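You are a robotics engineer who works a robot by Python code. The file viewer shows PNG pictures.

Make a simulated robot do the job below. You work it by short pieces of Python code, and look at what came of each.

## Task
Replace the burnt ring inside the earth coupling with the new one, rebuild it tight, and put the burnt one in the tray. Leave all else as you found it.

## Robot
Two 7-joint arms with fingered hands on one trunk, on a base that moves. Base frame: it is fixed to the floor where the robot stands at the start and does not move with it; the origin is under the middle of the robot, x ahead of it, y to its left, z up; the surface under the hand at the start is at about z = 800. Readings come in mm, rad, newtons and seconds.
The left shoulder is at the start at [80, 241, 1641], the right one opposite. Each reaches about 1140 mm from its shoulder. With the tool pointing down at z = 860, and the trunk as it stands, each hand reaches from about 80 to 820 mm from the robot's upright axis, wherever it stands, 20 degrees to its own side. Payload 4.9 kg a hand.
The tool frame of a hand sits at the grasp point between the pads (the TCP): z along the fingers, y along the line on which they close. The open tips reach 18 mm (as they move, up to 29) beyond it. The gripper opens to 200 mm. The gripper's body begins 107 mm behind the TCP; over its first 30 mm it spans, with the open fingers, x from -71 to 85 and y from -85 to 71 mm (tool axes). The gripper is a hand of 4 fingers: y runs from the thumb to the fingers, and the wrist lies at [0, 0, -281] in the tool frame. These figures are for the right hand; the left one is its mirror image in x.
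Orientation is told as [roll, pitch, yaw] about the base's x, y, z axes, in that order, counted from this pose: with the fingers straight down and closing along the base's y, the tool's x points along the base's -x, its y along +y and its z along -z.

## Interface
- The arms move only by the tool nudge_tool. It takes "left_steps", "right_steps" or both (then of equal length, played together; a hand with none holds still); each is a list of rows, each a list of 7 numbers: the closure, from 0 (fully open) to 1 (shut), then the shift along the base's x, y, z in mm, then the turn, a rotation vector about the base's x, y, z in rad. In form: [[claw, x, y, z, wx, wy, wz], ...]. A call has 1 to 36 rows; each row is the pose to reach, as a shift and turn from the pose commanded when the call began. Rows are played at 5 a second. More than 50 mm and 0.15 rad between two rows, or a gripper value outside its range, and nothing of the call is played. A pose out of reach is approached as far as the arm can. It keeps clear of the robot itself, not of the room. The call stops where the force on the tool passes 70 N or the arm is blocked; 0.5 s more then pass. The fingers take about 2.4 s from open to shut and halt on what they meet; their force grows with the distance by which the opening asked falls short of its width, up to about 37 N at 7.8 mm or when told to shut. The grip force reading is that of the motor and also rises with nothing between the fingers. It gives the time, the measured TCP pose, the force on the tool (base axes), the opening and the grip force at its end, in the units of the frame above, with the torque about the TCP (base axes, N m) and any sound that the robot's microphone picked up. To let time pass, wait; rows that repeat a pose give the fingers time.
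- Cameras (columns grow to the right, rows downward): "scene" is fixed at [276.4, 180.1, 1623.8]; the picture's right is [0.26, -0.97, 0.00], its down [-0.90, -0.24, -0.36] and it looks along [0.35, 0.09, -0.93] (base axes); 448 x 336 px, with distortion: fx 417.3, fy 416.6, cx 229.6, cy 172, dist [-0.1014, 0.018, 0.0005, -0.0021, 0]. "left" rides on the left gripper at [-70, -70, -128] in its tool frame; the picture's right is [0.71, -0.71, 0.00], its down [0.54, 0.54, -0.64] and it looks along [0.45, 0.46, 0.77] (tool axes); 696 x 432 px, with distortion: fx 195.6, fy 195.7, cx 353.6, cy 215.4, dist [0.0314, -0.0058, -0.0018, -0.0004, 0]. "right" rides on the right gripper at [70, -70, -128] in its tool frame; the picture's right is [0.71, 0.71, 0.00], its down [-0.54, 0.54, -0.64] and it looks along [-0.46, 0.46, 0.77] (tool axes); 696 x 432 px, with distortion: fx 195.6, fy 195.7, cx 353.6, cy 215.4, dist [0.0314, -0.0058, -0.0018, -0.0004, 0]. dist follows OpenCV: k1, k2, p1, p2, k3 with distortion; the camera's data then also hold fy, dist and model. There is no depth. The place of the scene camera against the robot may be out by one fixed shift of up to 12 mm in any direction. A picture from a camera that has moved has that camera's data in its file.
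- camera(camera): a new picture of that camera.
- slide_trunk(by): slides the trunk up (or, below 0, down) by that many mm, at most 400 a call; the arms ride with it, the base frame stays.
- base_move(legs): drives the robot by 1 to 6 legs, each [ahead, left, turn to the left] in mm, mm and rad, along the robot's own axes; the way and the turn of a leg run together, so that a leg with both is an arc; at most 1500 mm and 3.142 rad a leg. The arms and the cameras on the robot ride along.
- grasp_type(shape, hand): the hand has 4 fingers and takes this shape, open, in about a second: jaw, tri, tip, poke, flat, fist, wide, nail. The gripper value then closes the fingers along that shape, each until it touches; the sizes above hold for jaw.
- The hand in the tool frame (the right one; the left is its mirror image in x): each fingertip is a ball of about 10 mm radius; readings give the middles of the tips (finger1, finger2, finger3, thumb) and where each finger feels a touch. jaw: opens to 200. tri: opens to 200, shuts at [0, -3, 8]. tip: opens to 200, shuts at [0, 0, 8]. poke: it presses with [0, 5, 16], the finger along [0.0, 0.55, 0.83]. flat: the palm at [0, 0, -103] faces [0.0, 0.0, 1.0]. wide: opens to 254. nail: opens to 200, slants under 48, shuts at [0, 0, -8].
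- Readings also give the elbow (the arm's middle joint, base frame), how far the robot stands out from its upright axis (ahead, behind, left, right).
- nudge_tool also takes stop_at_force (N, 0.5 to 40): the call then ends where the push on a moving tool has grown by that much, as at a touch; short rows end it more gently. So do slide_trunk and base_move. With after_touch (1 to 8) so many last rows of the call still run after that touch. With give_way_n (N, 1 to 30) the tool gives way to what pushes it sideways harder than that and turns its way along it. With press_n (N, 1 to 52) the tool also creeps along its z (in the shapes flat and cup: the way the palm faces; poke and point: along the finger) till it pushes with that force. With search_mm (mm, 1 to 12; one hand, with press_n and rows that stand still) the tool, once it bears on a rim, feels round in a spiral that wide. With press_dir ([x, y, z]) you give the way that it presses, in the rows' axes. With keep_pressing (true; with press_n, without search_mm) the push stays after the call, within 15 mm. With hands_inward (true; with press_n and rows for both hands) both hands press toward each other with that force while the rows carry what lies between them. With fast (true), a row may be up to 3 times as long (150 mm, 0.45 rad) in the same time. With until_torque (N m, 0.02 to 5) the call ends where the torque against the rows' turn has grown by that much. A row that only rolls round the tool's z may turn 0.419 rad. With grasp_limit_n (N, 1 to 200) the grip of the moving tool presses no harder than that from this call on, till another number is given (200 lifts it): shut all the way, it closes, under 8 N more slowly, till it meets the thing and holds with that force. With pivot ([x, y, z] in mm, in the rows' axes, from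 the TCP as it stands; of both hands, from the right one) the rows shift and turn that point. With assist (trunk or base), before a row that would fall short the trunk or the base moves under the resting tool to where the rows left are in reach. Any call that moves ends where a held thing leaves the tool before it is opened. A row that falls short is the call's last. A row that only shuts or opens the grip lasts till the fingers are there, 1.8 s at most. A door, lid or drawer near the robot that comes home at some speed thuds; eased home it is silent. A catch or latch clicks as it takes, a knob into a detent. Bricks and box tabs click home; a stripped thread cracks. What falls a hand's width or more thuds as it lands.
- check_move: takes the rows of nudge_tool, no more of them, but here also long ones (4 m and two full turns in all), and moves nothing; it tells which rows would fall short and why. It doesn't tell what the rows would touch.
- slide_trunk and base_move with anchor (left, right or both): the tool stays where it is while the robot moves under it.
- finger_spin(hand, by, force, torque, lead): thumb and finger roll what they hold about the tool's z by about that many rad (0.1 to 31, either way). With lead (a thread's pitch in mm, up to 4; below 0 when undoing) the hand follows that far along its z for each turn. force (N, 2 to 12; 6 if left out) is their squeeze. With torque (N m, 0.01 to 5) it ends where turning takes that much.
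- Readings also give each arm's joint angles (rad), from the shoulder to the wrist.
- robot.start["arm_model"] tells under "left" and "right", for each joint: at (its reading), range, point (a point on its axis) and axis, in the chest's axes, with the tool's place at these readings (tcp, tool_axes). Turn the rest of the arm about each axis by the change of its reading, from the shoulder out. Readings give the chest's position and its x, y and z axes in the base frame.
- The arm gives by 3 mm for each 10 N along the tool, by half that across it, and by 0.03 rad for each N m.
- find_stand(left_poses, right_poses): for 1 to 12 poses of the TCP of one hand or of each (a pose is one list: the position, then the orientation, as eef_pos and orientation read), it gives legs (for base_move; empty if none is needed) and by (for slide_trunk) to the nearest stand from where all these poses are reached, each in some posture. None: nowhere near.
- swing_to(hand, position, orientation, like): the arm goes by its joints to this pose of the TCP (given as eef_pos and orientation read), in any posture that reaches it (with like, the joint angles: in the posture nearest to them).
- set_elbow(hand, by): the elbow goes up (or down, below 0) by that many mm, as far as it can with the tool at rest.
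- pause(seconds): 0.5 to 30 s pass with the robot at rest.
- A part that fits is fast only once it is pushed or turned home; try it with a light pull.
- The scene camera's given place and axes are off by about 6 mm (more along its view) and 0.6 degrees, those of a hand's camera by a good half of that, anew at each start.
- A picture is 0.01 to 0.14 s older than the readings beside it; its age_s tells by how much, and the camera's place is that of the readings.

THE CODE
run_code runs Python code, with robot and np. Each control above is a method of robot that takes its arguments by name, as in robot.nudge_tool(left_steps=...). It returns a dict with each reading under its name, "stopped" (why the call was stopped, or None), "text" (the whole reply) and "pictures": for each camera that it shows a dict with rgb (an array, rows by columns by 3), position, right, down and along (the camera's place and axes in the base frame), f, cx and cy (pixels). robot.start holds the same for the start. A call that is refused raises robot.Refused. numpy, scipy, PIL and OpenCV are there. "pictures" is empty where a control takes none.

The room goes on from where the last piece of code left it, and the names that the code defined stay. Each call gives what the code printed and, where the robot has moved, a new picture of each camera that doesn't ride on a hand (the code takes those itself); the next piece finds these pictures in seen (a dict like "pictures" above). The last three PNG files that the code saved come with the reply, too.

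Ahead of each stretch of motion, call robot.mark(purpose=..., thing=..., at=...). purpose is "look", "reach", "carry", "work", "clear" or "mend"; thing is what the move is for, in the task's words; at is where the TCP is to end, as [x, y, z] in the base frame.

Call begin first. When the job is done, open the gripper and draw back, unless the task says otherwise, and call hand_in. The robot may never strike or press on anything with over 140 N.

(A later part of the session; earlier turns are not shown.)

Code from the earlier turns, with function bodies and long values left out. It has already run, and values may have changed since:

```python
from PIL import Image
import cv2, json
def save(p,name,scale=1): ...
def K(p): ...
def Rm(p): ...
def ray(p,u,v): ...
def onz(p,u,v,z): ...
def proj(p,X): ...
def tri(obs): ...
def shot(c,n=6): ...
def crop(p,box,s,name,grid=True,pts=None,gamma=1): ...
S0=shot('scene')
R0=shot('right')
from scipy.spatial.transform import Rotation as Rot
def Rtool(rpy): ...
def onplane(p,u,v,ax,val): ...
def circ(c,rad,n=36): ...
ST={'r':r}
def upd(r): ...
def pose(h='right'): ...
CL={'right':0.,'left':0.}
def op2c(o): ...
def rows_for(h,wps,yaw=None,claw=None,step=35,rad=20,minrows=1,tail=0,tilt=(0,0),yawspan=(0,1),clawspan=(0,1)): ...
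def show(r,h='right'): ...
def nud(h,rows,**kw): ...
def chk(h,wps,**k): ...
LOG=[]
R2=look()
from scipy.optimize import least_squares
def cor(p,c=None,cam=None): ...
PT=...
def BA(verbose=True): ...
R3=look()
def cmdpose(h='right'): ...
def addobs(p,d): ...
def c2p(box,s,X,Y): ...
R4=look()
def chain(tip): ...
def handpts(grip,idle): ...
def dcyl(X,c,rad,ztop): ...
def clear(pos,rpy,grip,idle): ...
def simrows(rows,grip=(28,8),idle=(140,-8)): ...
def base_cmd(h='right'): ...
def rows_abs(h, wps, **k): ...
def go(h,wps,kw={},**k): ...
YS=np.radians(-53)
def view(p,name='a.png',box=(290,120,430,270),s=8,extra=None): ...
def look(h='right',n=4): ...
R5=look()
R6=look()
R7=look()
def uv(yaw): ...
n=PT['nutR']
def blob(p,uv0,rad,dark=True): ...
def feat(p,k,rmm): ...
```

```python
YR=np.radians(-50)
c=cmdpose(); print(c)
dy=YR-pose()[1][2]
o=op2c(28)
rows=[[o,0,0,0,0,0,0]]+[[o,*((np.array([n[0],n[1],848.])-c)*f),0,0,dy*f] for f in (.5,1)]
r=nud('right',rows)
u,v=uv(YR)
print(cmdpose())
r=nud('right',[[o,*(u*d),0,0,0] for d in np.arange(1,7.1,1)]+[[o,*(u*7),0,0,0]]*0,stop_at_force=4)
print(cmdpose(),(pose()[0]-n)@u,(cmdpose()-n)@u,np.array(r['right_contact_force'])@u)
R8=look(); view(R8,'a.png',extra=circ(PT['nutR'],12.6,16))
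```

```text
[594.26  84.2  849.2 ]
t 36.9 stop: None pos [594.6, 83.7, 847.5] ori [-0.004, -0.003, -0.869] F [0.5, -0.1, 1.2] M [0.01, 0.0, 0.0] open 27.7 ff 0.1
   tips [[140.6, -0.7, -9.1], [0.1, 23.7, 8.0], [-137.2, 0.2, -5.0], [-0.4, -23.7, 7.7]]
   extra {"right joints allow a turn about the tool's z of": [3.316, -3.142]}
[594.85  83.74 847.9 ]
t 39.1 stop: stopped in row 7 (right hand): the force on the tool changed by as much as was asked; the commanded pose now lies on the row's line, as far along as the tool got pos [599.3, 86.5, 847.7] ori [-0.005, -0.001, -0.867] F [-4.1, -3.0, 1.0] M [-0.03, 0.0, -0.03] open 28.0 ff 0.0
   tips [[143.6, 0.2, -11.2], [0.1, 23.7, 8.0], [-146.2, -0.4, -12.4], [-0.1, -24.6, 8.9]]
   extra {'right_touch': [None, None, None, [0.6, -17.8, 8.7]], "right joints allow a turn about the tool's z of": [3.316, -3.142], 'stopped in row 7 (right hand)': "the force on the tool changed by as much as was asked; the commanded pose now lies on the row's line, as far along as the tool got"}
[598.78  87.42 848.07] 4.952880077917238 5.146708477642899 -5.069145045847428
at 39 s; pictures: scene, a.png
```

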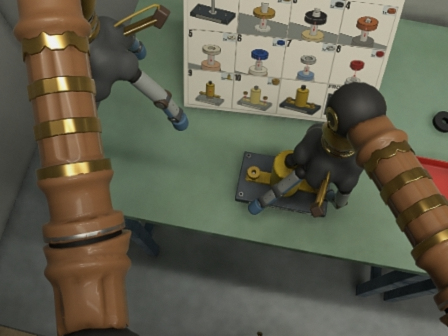

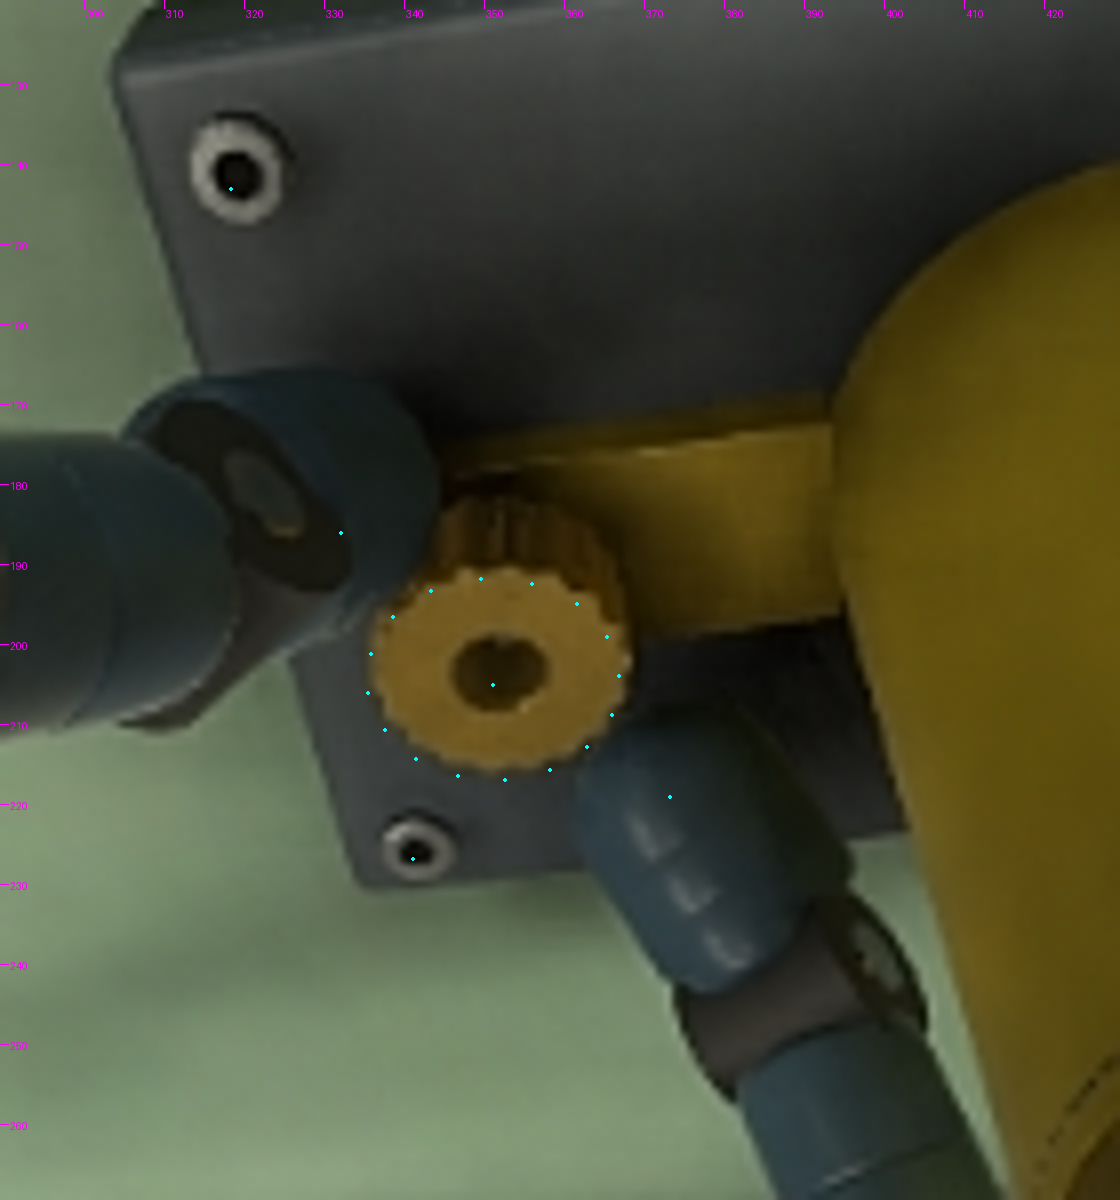

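```python
def loop_pts(sense,h=22.,rho=18.8,A=7.5):
    # (v,u) offsets of the TCP; sense +1 = anticlockwise (undo); starts and ends with the thumb on the rim at v=0
    f=lambda x: h-np.sqrt(rho**2-x**2)
    L=[(-A/2,f(A/2)),(-A,f(A)),(-A,0),(-A,-f(A)),(-A/2,-f(A/2)),(0,-f(0)),(A/2,-f(A/2)),(A,-f(A)),(A,0),(A,f(A)),(A/2,f(A/2)),(0,f(0))]
    return [(sense*a,b) for a,b in L]
def roll(N,z,sense,cycles,dz=0,op=24,yaw=None,endfree=False,**k):
    yaw=YR if yaw is None else yaw
    u,v=uv(yaw); c=cmdpose(); L=loop_pts(sense,h=10+op/2,**k)*3; L=L[:int(round(12*cycles))]
    rows=[[op2c(op),*(np.array([N[0],N[1],z+dz*(i+1)/len(L)])+a*v+b*u-c),0,0,0] for i,(a,b) in enumerate(L)]
    return nud('right',rows)
def nutrise(p,k='nutR',refs=('NR','FR'),z0=None):
    # height of the nut's top, with the view's pose noise taken out by the plate screws
    fs={s:feat(p,s,3.6)[0] for s in refs}
    q=cor(p); X=np.array(PT[k],float).copy()
    if z0 is not None: X[2]=z0
    uv0=proj(q,X)[0]; fn=blob(p,uv0,7*p['f']/((X-q['position'])@q['along']))
    def res(x):
        q2=dict(q); q2['position']=q['position']+x[:3]; M=Rot.from_rotvec(x[3:6]).as_matrix()@Rm(q); q2['right'],q2['down'],q2['along']=M
        e=[(proj(q2,PT[s])[0]-fs[s])/.15 for s in refs]+[(proj(q2,PT[k]+[0,0,x[6]])[0]-fn)/.15,x[:3]/.6,x[3:6]/.003]
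        return np.concatenate(e)
    s=least_squares(res,np.zeros(7),x_scale=[1,1,1,.003,.003,.003,1]); return round(s.x[6],2),round(s.cost,1)
print([nutrise(p) for p in [R2,R3,R5,R6,R7,R8]])
r=roll(n,848,+1,2)
R9=look(); view(R9,'a.png',extra=circ(PT['nutR'],12.6,16)); print(nutrise(R9))
```

```text
[(np.float64(0.16), np.float64(2.0)), (np.float64(-0.37), np.float64(3.8)), (np.float64(-0.3), np.float64(4.6)), (np.float64(-0.6), np.float64(2.8)), (np.float64(-0.72), np.float64(3.2)), (np.float64(-0.51), np.float64(3.4))]
t 44.4 stop: None pos [596.2, 86.0, 847.4] ori [-0.005, -0.001, -0.867] F [-4.0, -0.7, 2.7] M [-0.03, 0.09, -0.02] open 26.0 ff 11.3
   tips [[124.2, 0.0, 2.7], [1.4, 17.0, 4.7], [-116.2, 0.4, 5.6], [0.4, -21.6, 7.8]]
   extra {'right_touch': [None, [0.8, 9.9, 5.0], None, [-0.1, -14.7, 8.2]], "right joints allow a turn about the tool's z of": [3.316, -3.142]}
(np.float64(-0.39), np.float64(4.5))
at 44 s; pictures: scene, a.png
```

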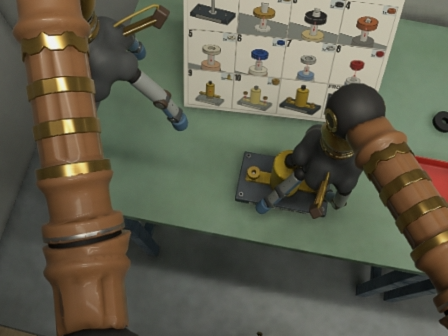

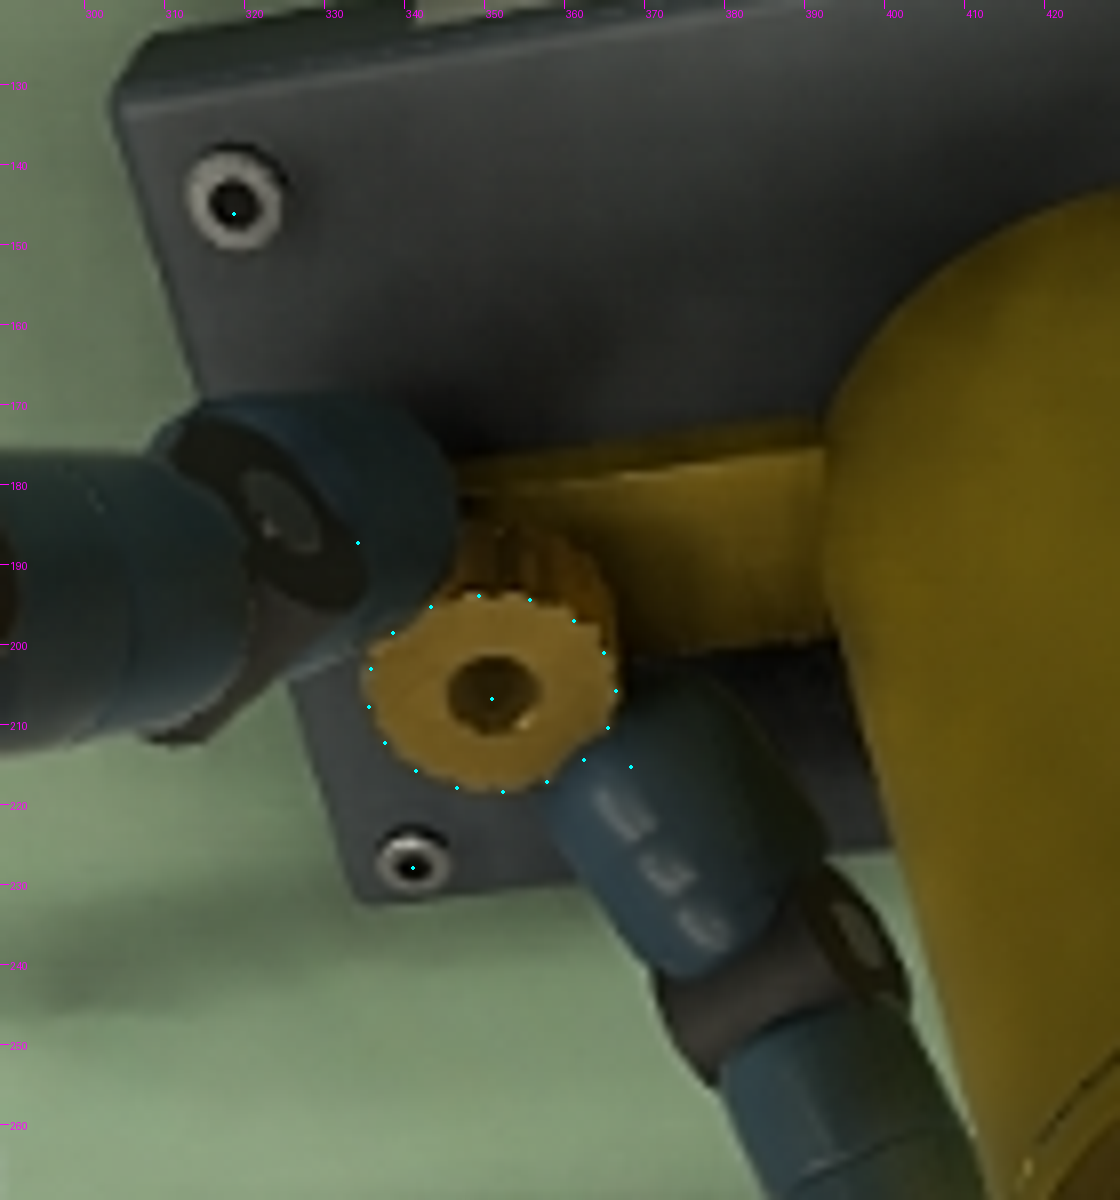

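```python
OP=27.3
c=cmdpose()
r=nud('right',[[op2c(OP),*(np.array([n[0],n[1],848.5])-c),0,0,0]]*3)
def loop_pts(sense,h=22.,rho=19.0,A=7.):
    f=lambda x: h-np.sqrt(rho**2-x**2)
    L=[(0,f(0)),(-A/2,f(A/2)),(-A,f(A)),(-A,0),(-A,-f(A)),(-A/2,-f(A/2)),(0,-f(0)),(A/2,-f(A/2)),(A,-f(A)),(A,0),(A,f(A)),(A/2,f(A/2))]
    return [(sense*a,b) for a,b in L]
def roll(N,z,sense,cycles,dz=0,op=OP,yaw=None,**k):
    yaw=YR if yaw is None else yaw
    u,v=uv(yaw); c=cmdpose(); L=loop_pts(sense,h=10+op/2,**k)*4; L=L[:min(36,int(round(12*cycles))+1)]
    rows=[[op2c(op),*(np.array([N[0],N[1],z+dz*(i+1)/len(L)])+a*v+b*u-c),0,0,0] for i,(a,b) in enumerate(L)]
    return nud('right',rows)
r=roll(n,848.5,+1,2)
R10=look(); view(R10,'a.png',extra=circ(PT['nutR'],12.6,16)); print(nutrise(R10))
```

```text
t 45.5 stop: None pos [594.8, 85.3, 848.4] ori [-0.002, -0.003, -0.867] F [0.3, 1.3, -0.2] M [0.04, -0.02, 0.03] open 28.7 ff 0.1
   tips [[127.2, 0.0, 2.0], [1.7, 20.6, 6.1], [-119.5, -0.1, 3.8], [0.1, -23.2, 7.8]]
   extra {'left_mean force': [-0.09, -0.07, 0.22], 'right_mean force': [0.94, 0.97, 0.04], 'right_touch': [None, [1.0, 11.6, 5.8], None, None], "right joints allow a turn about the tool's z of": [3.316, -3.142]}
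t 51.0 stop: None pos [596.2, 88.2, 849.0] ori [-0.004, 0.004, -0.868] F [-3.0, 1.5, 0.4] M [0.02, 0.03, -0.02] open 26.9 ff 0.1
   tips [[125.5, -0.5, 2.1], [1.6, 16.4, 5.2], [-120.1, 0.3, 4.3], [0.1, -25.2, 9.4]]
   extra {'right_touch': [None, [-0.2, 9.2, 5.1], None, [-1.0, -16.9, 9.2]], "right joints allow a turn about the tool's z of": [3.316, -3.142]}
(np.float64(0.08), np.float64(5.3))
at 51 s; pictures: scene, a.png
```

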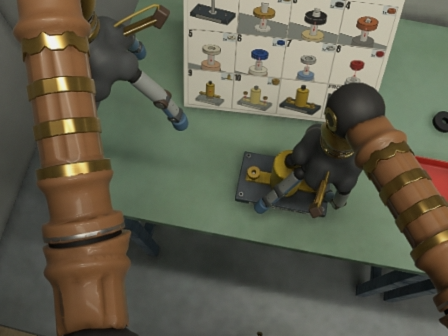

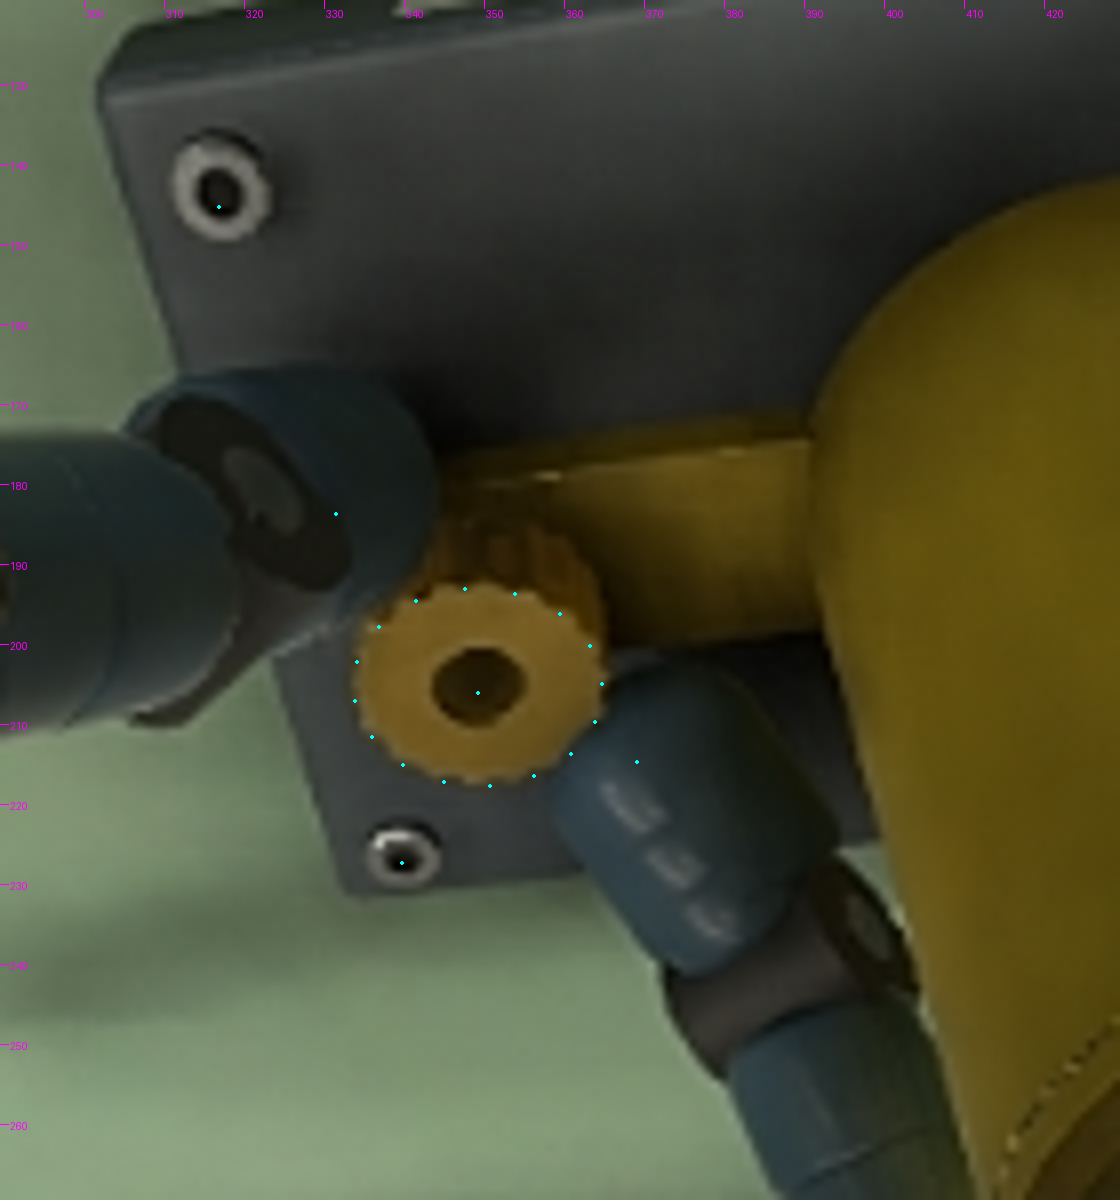

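```python
OP=31
c=cmdpose()
r=nud('right',[[op2c(OP),*(np.array([n[0],n[1],848.5])-c),0,0,0]]*4)
```

```text
t 52.3 stop: None pos [595.1, 84.4, 847.0] ori [0.0, -0.002, -0.867] F [-0.3, -0.1, 0.2] M [0.01, 0.01, 0.03] open 31.9 ff 0.1
   tips [[140.4, 0.3, -8.0], [0.5, 23.7, 6.0], [-141.6, 0.0, -10.5], [0.3, -22.9, 6.7]]
   extra {'left_mean force': [0.21, 0.4, 0.13], 'right_mean force': [-0.01, 0.09, 0.11], "right joints allow a turn about the tool's z of": [3.316, -3.142]}
at 52 s; pictures: scene
```

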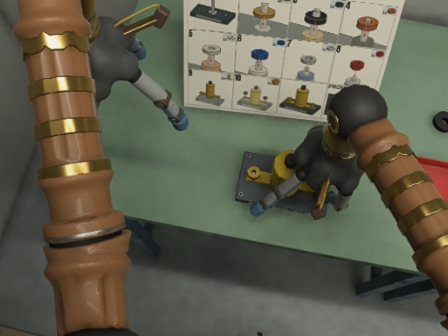

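```python
def loop_pts(sense,h=25.,rho=19.2):
    f=lambda x: h-np.sqrt(rho**2-x**2)
    L=[(1.5,f(1.5)),(-1.5,f(1.5)),(-4.5,f(4.5)),(-7,-1),(-9,-f(9)),(-5,-f(5)),(-1,-f(1)),(3,-f(3)),(7,-f(7)),(7,0),(7,f(7)),(4.3,f(4.3))]
    L=L[9:]+L[:9]
    if sense<0: L=[L[0]]+L[1:][::-1]
    return L[1:]+L[:1]     # ends free of the rim, at v=7,u=0
def roll(N,z,sense,cycles,dz=0,yaw=None,**k):
    yaw=YR if yaw is None else yaw
    u,v=uv(yaw); c=cmdpose(); L=loop_pts(sense,h=10+OP/2,**k)*cycles
    rows=[[op2c(OP),*(np.array([N[0],N[1],z+dz*(i+1)/len(L)])+a*v+b*u-c),0,0,0] for i,(a,b) in enumerate(L)]
    return nud('right',rows)
print([clear(np.array([n[0],n[1],848.5])+a*v+b*u,[0,0,YR],(25.5,8),(146,-13)).min().round(1) for a,b in loop_pts(1,25.5)])
r=roll(n,848.5,+1,2)
R11=look(); view(R11,'a.png',extra=circ(PT['nutR'],12.6,16)); print(nutrise(R11))
```

```text
[np.float64(4.9), np.float64(7.0), np.float64(5.7), np.float64(4.3), np.float64(2.5), np.float64(6.7), np.float64(11.7), np.float64(11.9), np.float64(12.9), np.float64(8.9), np.float64(4.9), np.float64(4.9)]
t 57.6 stop: None pos [590.2, 90.4, 848.8] ori [-0.002, -0.002, -0.867] F [0.7, 1.0, 0.6] M [0.01, 0.01, -0.02] open 31.3 ff 0.1
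   tips [[145.8, 0.5, -13.5], [1.1, 23.6, 6.7], [-145.7, -1.0, -13.2], [-0.6, -24.9, 7.8]]
   extra {"right joints allow a turn about the tool's z of": [3.316, -3.142]}
(np.float64(-0.45), np.float64(9.4))
at 58 s; pictures: scene, a.png
```

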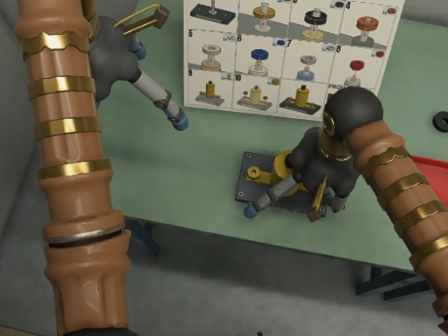

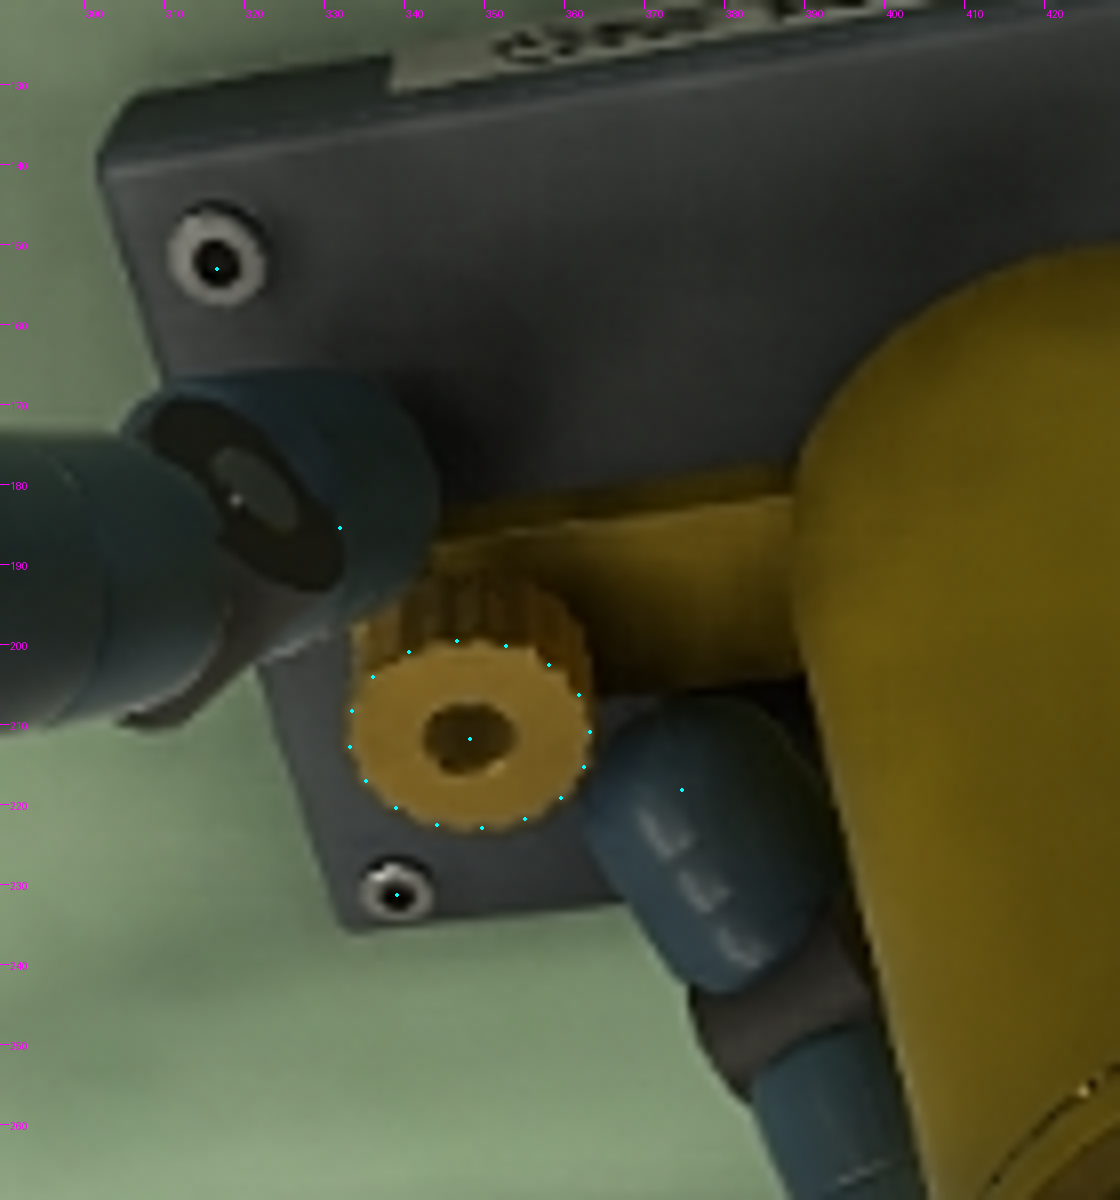

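```python
def anchor(p,refs=('NR','FR')):
    fs={s:feat(p,s,3.6)[0] for s in refs}; q=cor(p)
    def mk(x):
        q2=dict(q); q2['position']=q['position']+x[:3]; M=Rot.from_rotvec(x[3:6]).as_matrix()@Rm(q); q2['right'],q2['down'],q2['along']=M; return q2
    s=least_squares(lambda x:np.concatenate([(proj(mk(x),PT[k])[0]-fs[k])/.15 for k in refs]+[x[:3]/.6,x[3:]/.003]),np.zeros(6),x_scale=[1,1,1,.003,.003,.003])
    return mk(s.x)
def rect(q,c,half=22,res=0.125):
    g=np.arange(-half,half,res)+res/2
    XX,YY=np.meshgrid(g,g)   # picture up = +x, right = -y
    X=np.c_[c[0]-YY.ravel(),c[1]-XX.ravel(),np.full(XX.size,c[2])]
    m=proj(q,X).reshape(*XX.shape,2).astype(np.float32)
    return cv2.remap(q['rgb'],m[...,0],m[...,1],cv2.INTER_CUBIC)
def mosaic(ims,name,cols=4,gamma=.75,circles=(),res=.125):
    h,w=ims[0].shape[:2]; rows=(len(ims)+cols-1)//cols; M=np.zeros((rows*h,cols*w,3),np.uint8)
    for i,a in enumerate(ims):
        a=(255*(a/255.)**gamma).astype(np.uint8).copy()
        for cr in circles:
            for t in np.linspace(0,2*np.pi,36,endpoint=False): cv2.circle(a,(int(round(w/2-.5+cr/res*np.cos(t))),int(round(h/2-.5+cr/res*np.sin(t)))),1,(0,255,255),-1)
        M[(i//cols)*h:(i//cols+1)*h,(i%cols)*w:(i%cols+1)*w]=a
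    Image.fromarray(M).save(name)
mosaic([rect(anchor(p),PT['nutR']) for p in [R3,R4,R5,R7,R8,R9,R10,R11]],'a.png',circles=(12.7,4.7))
```

```text
at 58 s; pictures: a.png
```

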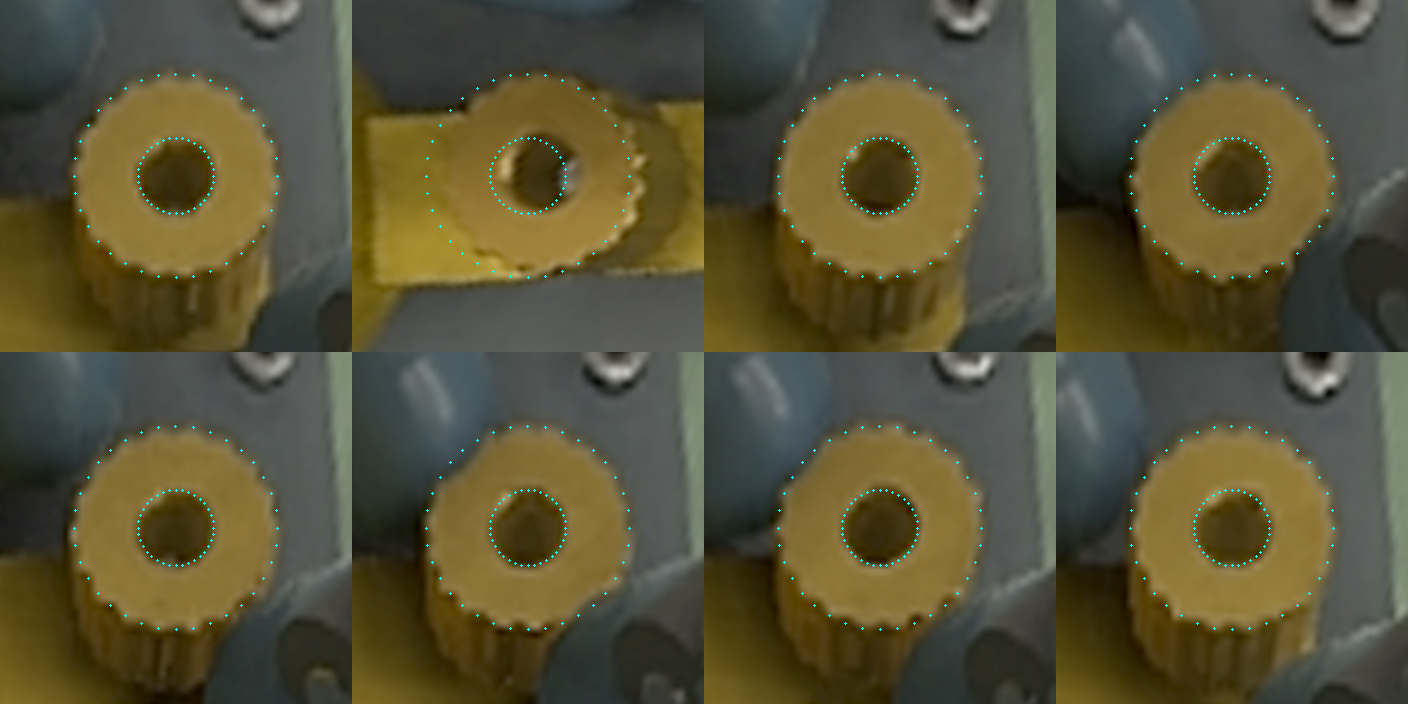

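```python
def enh(a):
    g=a.astype(float)[...,:2].mean(2); h,w=g.shape; Y,X=np.mgrid[:h,:w]; rr=np.hypot(X-w/2,Y-h/2)*.125
    m=((rr>5.8)&(rr<11.3)).astype(float)
    bg=cv2.GaussianBlur(g*m,(0,0),18)/(cv2.GaussianBlur(m,(0,0),18)+1e-6)
    e=np.clip(128+(g-bg)*25,0,255)*((rr>5)&(rr<12.2)); return np.repeat(e[...,None],3,2).astype(np.uint8)
R11b=look(n=16)
mosaic([enh(rect(anchor(p),PT['nutR'],half=16,res=.125)) for p in [R3,R5,R6,R7,R8,R9,R10,R11b]],'a.png',gamma=1)
save(R11b,'b.png',2)
```

```text
at 58 s; pictures: a.png, b.png
```

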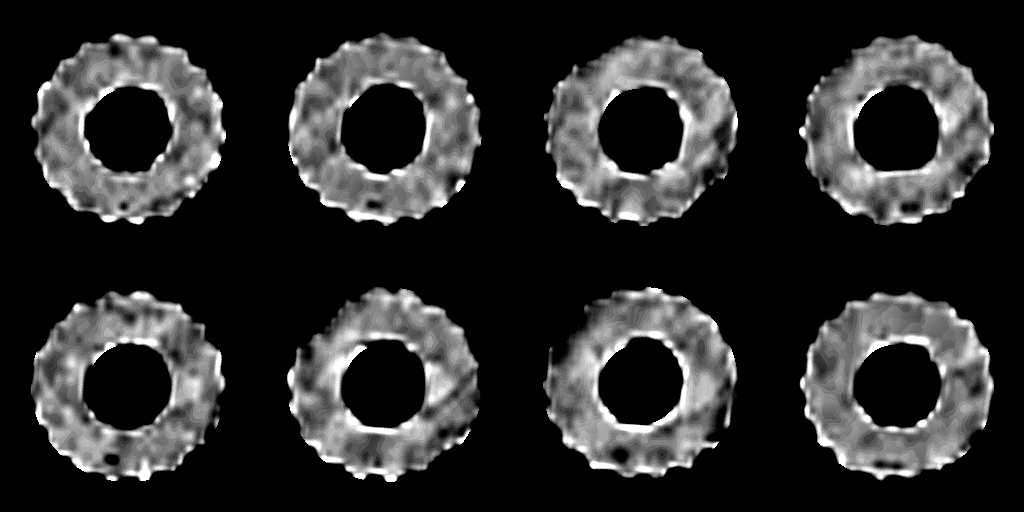

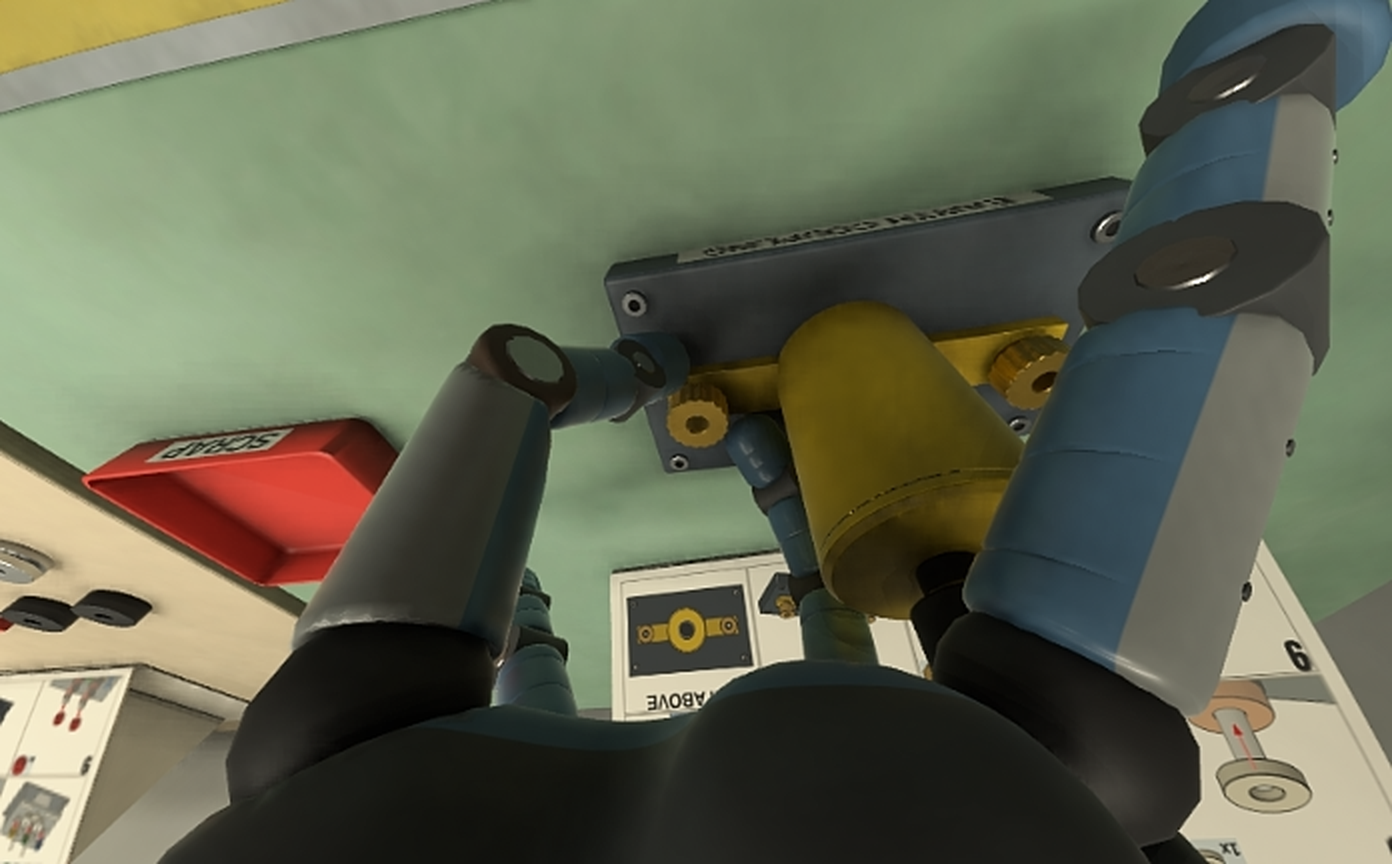

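```python
def polar(q,c,r0=10.5,r1=14,a0=0,a1=360,da=.5,dr=.05):
    A=np.radians(np.arange(a0,a1,da)); Rr=np.arange(r0,r1,dr); AA,RR=np.meshgrid(A,Rr)
    X=np.c_[c[0]+(RR*np.cos(AA)).ravel(),c[1]+(RR*np.sin(AA)).ravel(),np.full(AA.size,c[2])]
    m=proj(q,X).reshape(*AA.shape,2).astype(np.float32)
    return cv2.remap(q['rgb'].astype(np.float32),m[...,0],m[...,1],cv2.INTER_CUBIC),np.degrees(A),Rr
def phase(p,c,N=20,a0=130,a1=220,refs=('NR','FR')):
    Pm,A,Rr=polar(anchor(p,refs),c,11.5,13.2,a0,a1)
    s=Pm[...,0].mean(0); s=s-np.polyval(np.polyfit(A-180,s,2),A-180); w=np.hanning(len(s))
    z=(s*w*np.exp(-1j*N*np.radians(A))).sum()/w.sum(); return round(abs(z),2),round((-np.degrees(np.angle(z))/N)%(360/N),1)
VS=[R2,R3,R5,R6,R7,R8,R9,R10,R11b]
for N in [16,18,20,22,24]: print(N,[phase(p,PT['nutR'],N) for p in VS])
ims=[polar(anchor(p),PT['nutR'],da=.3,dr=.04)[0] for p in VS]
Image.fromarray(np.clip(np.vstack(ims)*1.5,0,255).astype(np.uint8)).save('a.png')
```

```text
16 [(np.float64(6.53), np.float64(8.4)), (np.float64(5.2), np.float64(8.2)), (np.float64(6.07), np.float64(3.9)), (np.float64(6.82), np.float64(4.2)), (np.float64(5.47), np.float64(14.5)), (np.float64(5.45), np.float64(12.2)), (np.float64(7.96), np.float64(5.9)), (np.float64(6.68), np.float64(13.2)), (np.float64(6.64), np.float64(12.0))]
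18 [(np.float64(6.8), np.float64(7.1)), (np.float64(6.69), np.float64(6.7)), (np.float64(7.59), np.float64(2.7)), (np.float64(8.21), np.float64(2.9)), (np.float64(6.3), np.float64(12.2)), (np.float64(7.46), np.float64(10.5)), (np.float64(8.48), np.float64(4.2)), (np.float64(7.74), np.float64(11.3)), (np.float64(7.15), np.float64(9.8))]
20 [(np.float64(5.13), np.float64(5.9)), (np.float64(6.02), np.float64(5.5)), (np.float64(7.04), np.float64(1.9)), (np.float64(7.61), np.float64(1.9)), (np.float64(5.27), np.float64(10.6)), (np.float64(7.18), np.float64(9.1)), (np.float64(7.38), np.float64(3.2)), (np.float64(6.14), np.float64(10.0)), (np.float64(5.69), np.float64(8.2))]
22 [(np.float64(2.6), np.float64(4.9)), (np.float64(3.9), np.float64(4.6)), (np.float64(5.05), np.float64(1.2)), (np.float64(5.76), np.float64(1.2)), (np.float64(3.03), np.float64(9.6)), (np.float64(4.88), np.float64(8.0)), (np.float64(5.39), np.float64(2.8)), (np.float64(3.03), np.float64(9.2)), (np.float64(3.48), np.float64(7.2))]
24 [(np.float64(0.66), np.float64(3.4)), (np.float64(1.73), np.float64(3.8)), (np.float64(3.03), np.float64(0.8)), (np.float64(3.89), np.float64(0.7)), (np.float64(1.01), np.float64(9.9)), (np.float64(2.15), np.float64(7.7)), (np.float64(3.74), np.float64(2.9)), (np.float64(1.03), np.float64(11.0)), (np.float64(1.88), np.float64(6.7))]
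at 58 s; pictures: a.png
```

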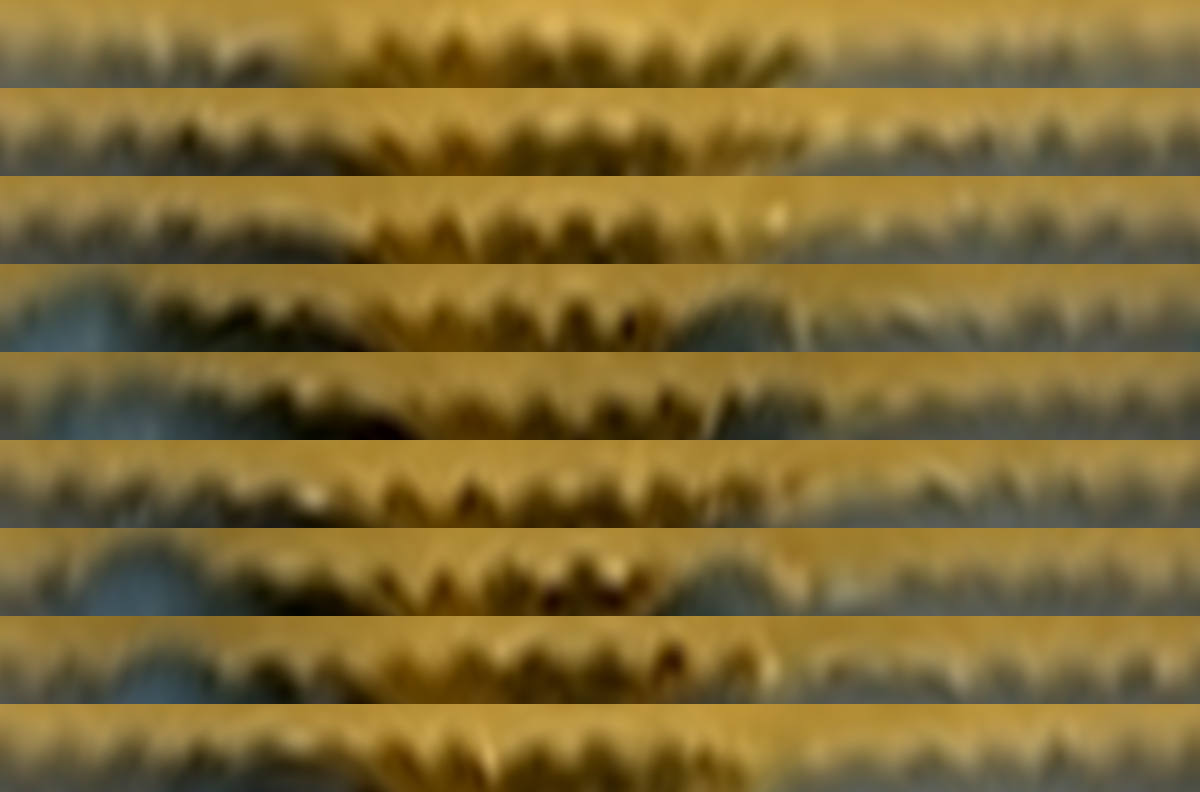

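```python
def at(N,z,a,b,k=1,op=None,yaw=None,**kw):
    u,v=uv(YR if yaw is None else yaw); c=cmdpose()
    d=np.array([N[0],N[1],z])+a*v+b*u-c
    return [[CL['right'] if op is None else op2c(op),*(d*f),0,0,0] for f in np.arange(1,k+1)/k]
f=lambda x,h=25.,rho=19.2: h-np.sqrt(rho**2-x**2)
for a in [7,5,3,1,-1,-3]:
    r=upd(robot.nudge_tool(right_steps=at(n,848.5,a,f(a),k=2 if a==7 else 1)))
    p=look(n=3); d=pose()[0]-n
    print(a,'meas v,u',round(d@v,1),round(d@u,1),'F v,u',np.round([np.array(r['right_contact_force'])@v,np.array(r['right_contact_force'])@u],1),r['right_fingertips'][1],r['right_fingertips'][3],r.get('right_touch'),phase(p,n,18),nutrise(p))
```

```text
7 meas v,u 6.6 7.5 F v,u [ 0.  -1.3] [0.0, 24.5, 7.7] [-0.9, -27.2, 8.6] [None, None, None, [-2.4, -18.1, 9.1]] (np.float64(5.65), np.float64(9.9)) (np.float64(0.15), np.float64(3.9))
5 meas v,u 4.8 5.6 F v,u [ 0.7 -2.1] [0.0, 24.5, 7.7] [0.0, -26.1, 7.8] [None, None, None, [0.5, -16.9, 9.6]] (np.float64(8.08), np.float64(10.3)) (np.float64(-0.1), np.float64(7.7))
3 meas v,u 4.6 4.7 F v,u [ 1.9 -3.2] [0.0, 24.5, 7.7] [-0.1, -25.6, 9.5] [None, None, None, [0.6, -18.3, 9.3]] (np.float64(6.68), np.float64(10.6)) (np.float64(-0.09), np.float64(4.8))
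1 meas v,u 0.6 4.0 F v,u [ 2.1 -2.7] [0.0, 24.5, 7.7] [0.2, -24.5, 8.3] [None, None, None, [-0.2, -16.9, 7.9]] (np.float64(9.98), np.float64(10.1)) (np.float64(0.11), np.float64(5.6))
-1 meas v,u 0.2 5.0 F v,u [ 2.4 -4.5] [0.0, 24.5, 7.7] [0.2, -24.5, 8.3] [None, None, None, [-0.5, -16.7, 7.8]] (np.float64(5.44), np.float64(12.0)) (np.float64(0.23), np.float64(2.7))
-3 meas v,u -2.7 5.3 F v,u [ 2.  -3.9] [0.0, 24.5, 7.7] [0.2, -24.5, 8.3] [None, None, None, [1.1, -16.6, 7.5]] (np.float64(7.16), np.float64(16.8)) (np.float64(0.08), np.float64(3.1))
at 61 s; pictures: scene
```

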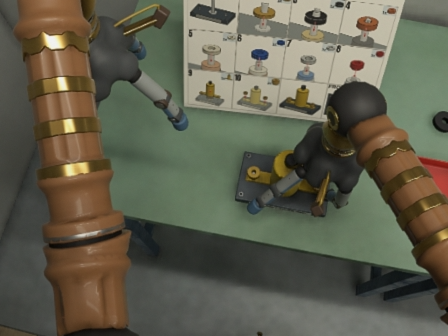

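```python
u,v=uv(YR); c=cmdpose()
N3=np.array([n[0],n[1],848.5])
first=[[CL['right'],*(N3+a*v+b*u-c),0,0,0] for a,b in [(-6,-1),(-8,-f(8,25.5,17.3))]]
for i,a in enumerate([-8,-5.5,-3,-.5,2,4.5,7]):
    r=upd(robot.nudge_tool(right_steps=first if i==0 else at(n,848.5,a,-f(a,25.5,17.3))))
    p=look(n=3); d=pose()[0]-n
    print(a,'meas v,u',round(d@v,1),round(d@u,1),'F v,u',np.round([np.array(r['right_contact_force'])@v,np.array(r['right_contact_force'])@u],1),r['right_fingertips'][1],r['right_fingertips'][3],r.get('right_touch'),phase(p,n,18),nutrise(p))
```

```text
-8 meas v,u -7.9 -8.7 F v,u [0.6 2.1] [0.3, 26.0, 8.7] [-0.4, -25.0, 6.1] [None, [3.4, 20.2, 9.1], None, None] (np.float64(6.21), np.float64(18.1)) (np.float64(0.29), np.float64(2.7))
-5.5 meas v,u -5.5 -8.9 F v,u [-1.6  2.4] [-2.1, 27.5, 8.8] [0.2, -26.0, 8.0] [None, [1.1, 20.4, 8.7], None, None] (np.float64(8.44), np.float64(18.0)) (np.float64(0.18), np.float64(2.0))
-3 meas v,u -4.8 -7.4 F v,u [-2.9  3.9] [-2.1, 25.9, 7.5] [0.2, -26.0, 8.0] [None, [2.1, 19.5, 7.6], None, None] (np.float64(6.77), np.float64(2.1)) (np.float64(-0.07), np.float64(9.3))
-0.5 meas v,u -2.7 -7.1 F v,u [-2.4  3.8] [1.1, 26.8, 8.9] [0.2, -26.0, 8.0] [None, [0.9, 19.1, 9.1], None, None] (np.float64(8.19), np.float64(4.3)) (np.float64(0.47), np.float64(3.0))
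2 meas v,u 1.3 -6.9 F v,u [-1.5  5.2] [1.2, 25.6, 8.5] [0.2, -26.0, 8.0] [None, [-0.1, 19.5, 8.2], None, None] (np.float64(6.4), np.float64(15.7)) (np.float64(-0.14), np.float64(6.5))
4.5 meas v,u 5.0 -6.7 F v,u [-0.6  6.8] [0.8, 26.3, 8.5] [0.2, -26.0, 8.0] [None, [-1.8, 18.5, 9.3], None, None] (np.float64(7.1), np.float64(5.2)) (np.float64(0.06), np.float64(2.0))
7 meas v,u 7.5 -8.5 F v,u [-0.   5.3] [1.5, 26.0, 8.2] [0.2, -26.0, 8.0] [None, [-2.9, 19.3, 7.9], None, None] (np.float64(6.9), np.float64(16.6)) (np.float64(0.38), np.float64(2.4))
at 66 s; pictures: scene
```

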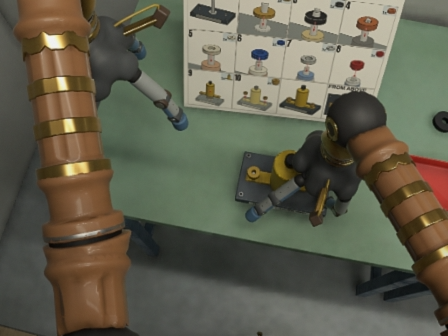

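```python
OP=27.5
def loop_pts(sense,h=23.75,dl=4.5,rho=20.3):
    f=lambda x: h-np.sqrt(rho**2-x**2)+dl
    L=[(7.5,0),(7,f(7)),(2.3,f(2.3)),(-2.5,f(2.5)),(-5.5,0.5),(-10.5,-3.5),(-12,-f(12)),(-7.3,-f(7.3)),(-2.5,-f(2.5)),(2.5,-f(2.5)),(7.3,-f(7.3))]
    if sense<0: L=[L[0]]+L[1:][::-1]
    return L[1:]+L[:1]
def roll(N,z,sense,cycles,dz=0,yaw=None,pre=[],dl=4.5,**kw):
    yaw=YR if yaw is None else yaw
    u,v=uv(yaw); c=cmdpose(); L=pre+loop_pts(sense,h=10+OP/2,dl=dl)*cycles
    rows=[[op2c(OP),*(np.array([N[0],N[1],z+dz*(i+1)/len(L)])+a*v+b*u-c),0,0,0] for i,(a,b) in enumerate(L)]
    return nud('right',rows,**kw)
print([clear(np.array([n[0],n[1],849])+a*v+(b-np.sign(b)*1.2)*u,[0,0,YR],(25.5,8),(146,-13)).min().round(1) for a,b in loop_pts(1)])
rows=at(n,849,7.5,0,k=2); rows+=[[op2c(OP)]+rows[-1][1:]]*3
r=nud('right',rows)
r=roll(n,849,+1,3)
p=look(); view(p,'a.png',extra=circ(PT['nutR'],12.6,16)); print(nutrise(p),phase(p,n,18))
```

```text
[np.float64(4.9), np.float64(6.2), np.float64(3.9), np.float64(7.3), np.float64(6.3), np.float64(12.8), np.float64(12.2), np.float64(13.1), np.float64(9.4), np.float64(4.6), np.float64(4.4)]
t 68.1 stop: None pos [589.4, 90.2, 849.3] ori [-0.002, -0.002, -0.867] F [-0.1, -0.2, 0.1] M [-0.02, 0.0, 0.05] open 28.3 ff 0.1
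   tips [[146.2, -0.1, -14.0], [-0.4, 23.4, 8.6], [-145.7, -1.0, -13.2], [-0.3, -23.1, 7.0]]
   extra {'left_mean force': [0.05, -0.17, -0.1], 'right_mean force': [0.35, 0.79, -0.45], "right joints allow a turn about the tool's z of": [3.316, -3.142]}
t 75.2 stop: None pos [589.0, 90.5, 849.3] ori [-0.003, -0.002, -0.867] F [0.2, 1.0, -0.8] M [0.02, 0.01, -0.03] open 26.0 ff 0.0
   tips [[146.2, -0.1, -14.0], [3.0, 19.5, 6.7], [-145.7, -1.0, -13.2], [-0.3, -23.1, 7.0]]
   extra {'right_touch': [None, [-0.9, 12.5, 7.0], None, None], "right joints allow a turn about the tool's z of": [3.316, -3.142]}
(np.float64(1.34), np.float64(3.9)) (np.float64(4.43), np.float64(13.6))
at 75 s; pictures: scene, a.png
```

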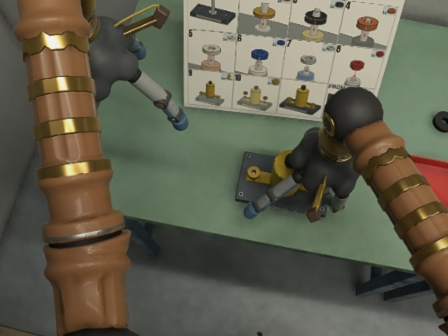

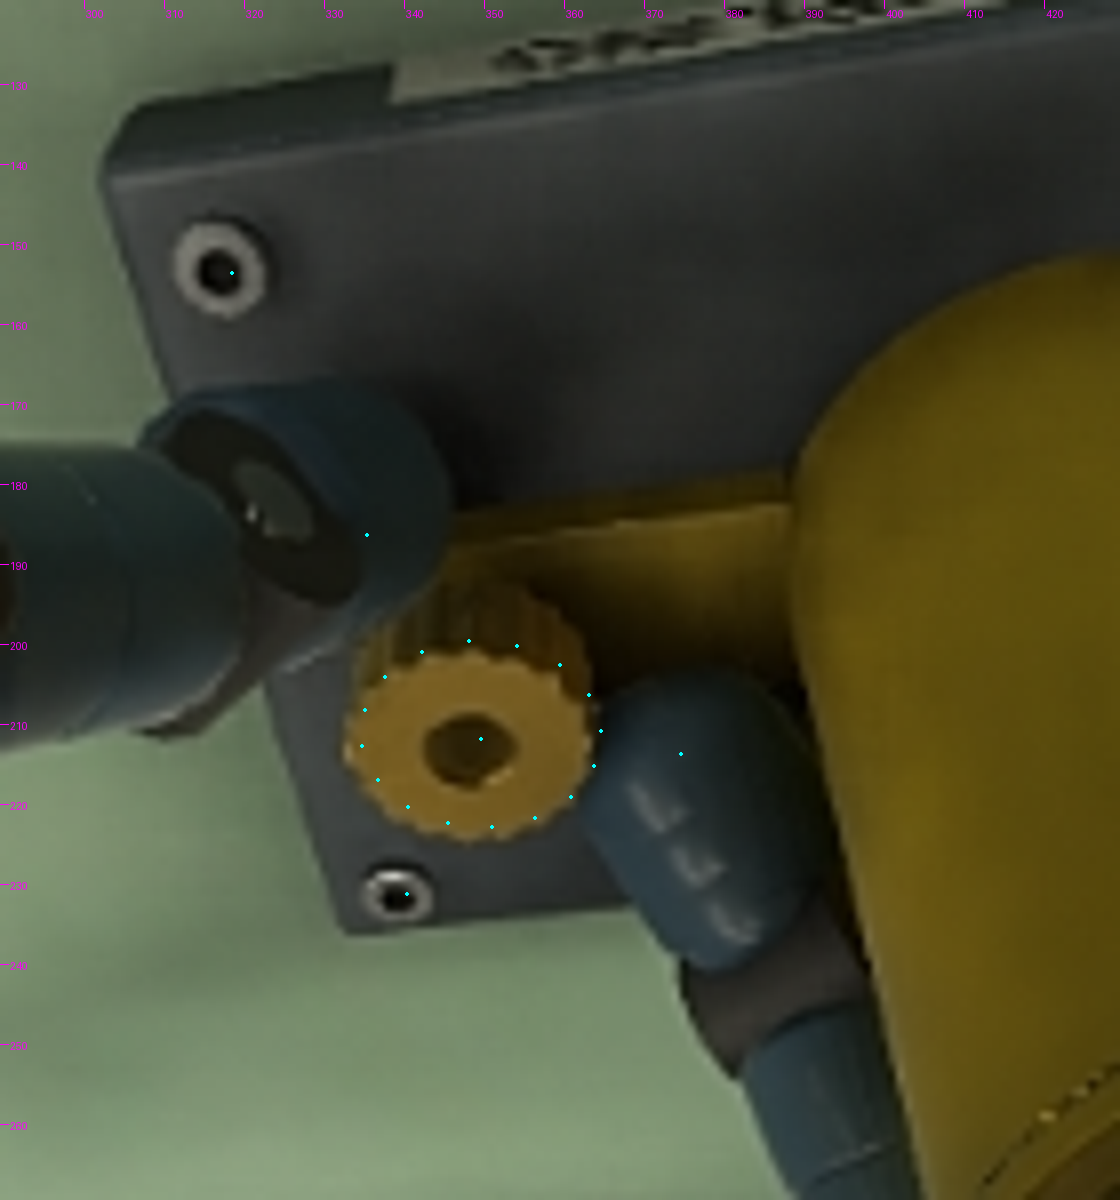

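```python
print('ear corner',tri([(cor(R2),340.5,164.7),(cor(R4),390.8,158.2),(cor(R0),403,189.3)]))
print('plate corner top NR',tri([(cor(R2),318.2,122.3),(cor(R0),416.6,163.8),(cor(R7),318.5,127.5)]))
print('plate corner bottom',tri([(cor(R2),320.2,115.2),(cor(R0),414.7,159.3),(cor(R7),320,120.5)]))
print(cor(R4)['position'],cor(R2)['position'])
ims=[rect(cor(q),PT[k],half=11,res=.0625) for q,k in [(S0,'nutR'),(S0,'nutL'),(R4,'nutR'),(R2,'nutR')]]
mosaic(ims,'a.png',circles=(4.7,),res=.0625,gamma=.6)
crop(R2,(465,135,525,185),16,'b.png',gamma=.6)
crop(R4,(355,145,425,215),14,'c.png',gamma=.6)
```

```text
ear corner (array([583.83,  69.85, 828.34]), [array([0.1, 0. ]), array([ 0.1, -0.2]), array([-0.1,  0.1])])
plate corner top NR (array([543.93,  53.23, 818.34]), [array([ 0.3, -0.4]), array([-0.2,  0.3]), array([-0.7, -0.4])])
plate corner bottom (array([542.68,  53.07, 803.08]), [array([-0. ,  0.9]), array([0., 0.]), array([ 0.1, -1.1])])
[582.72  -2.18 983.08] [ 492.59   90.7  1018.42]
at 75 s; pictures: a.png, b.png, c.png
```

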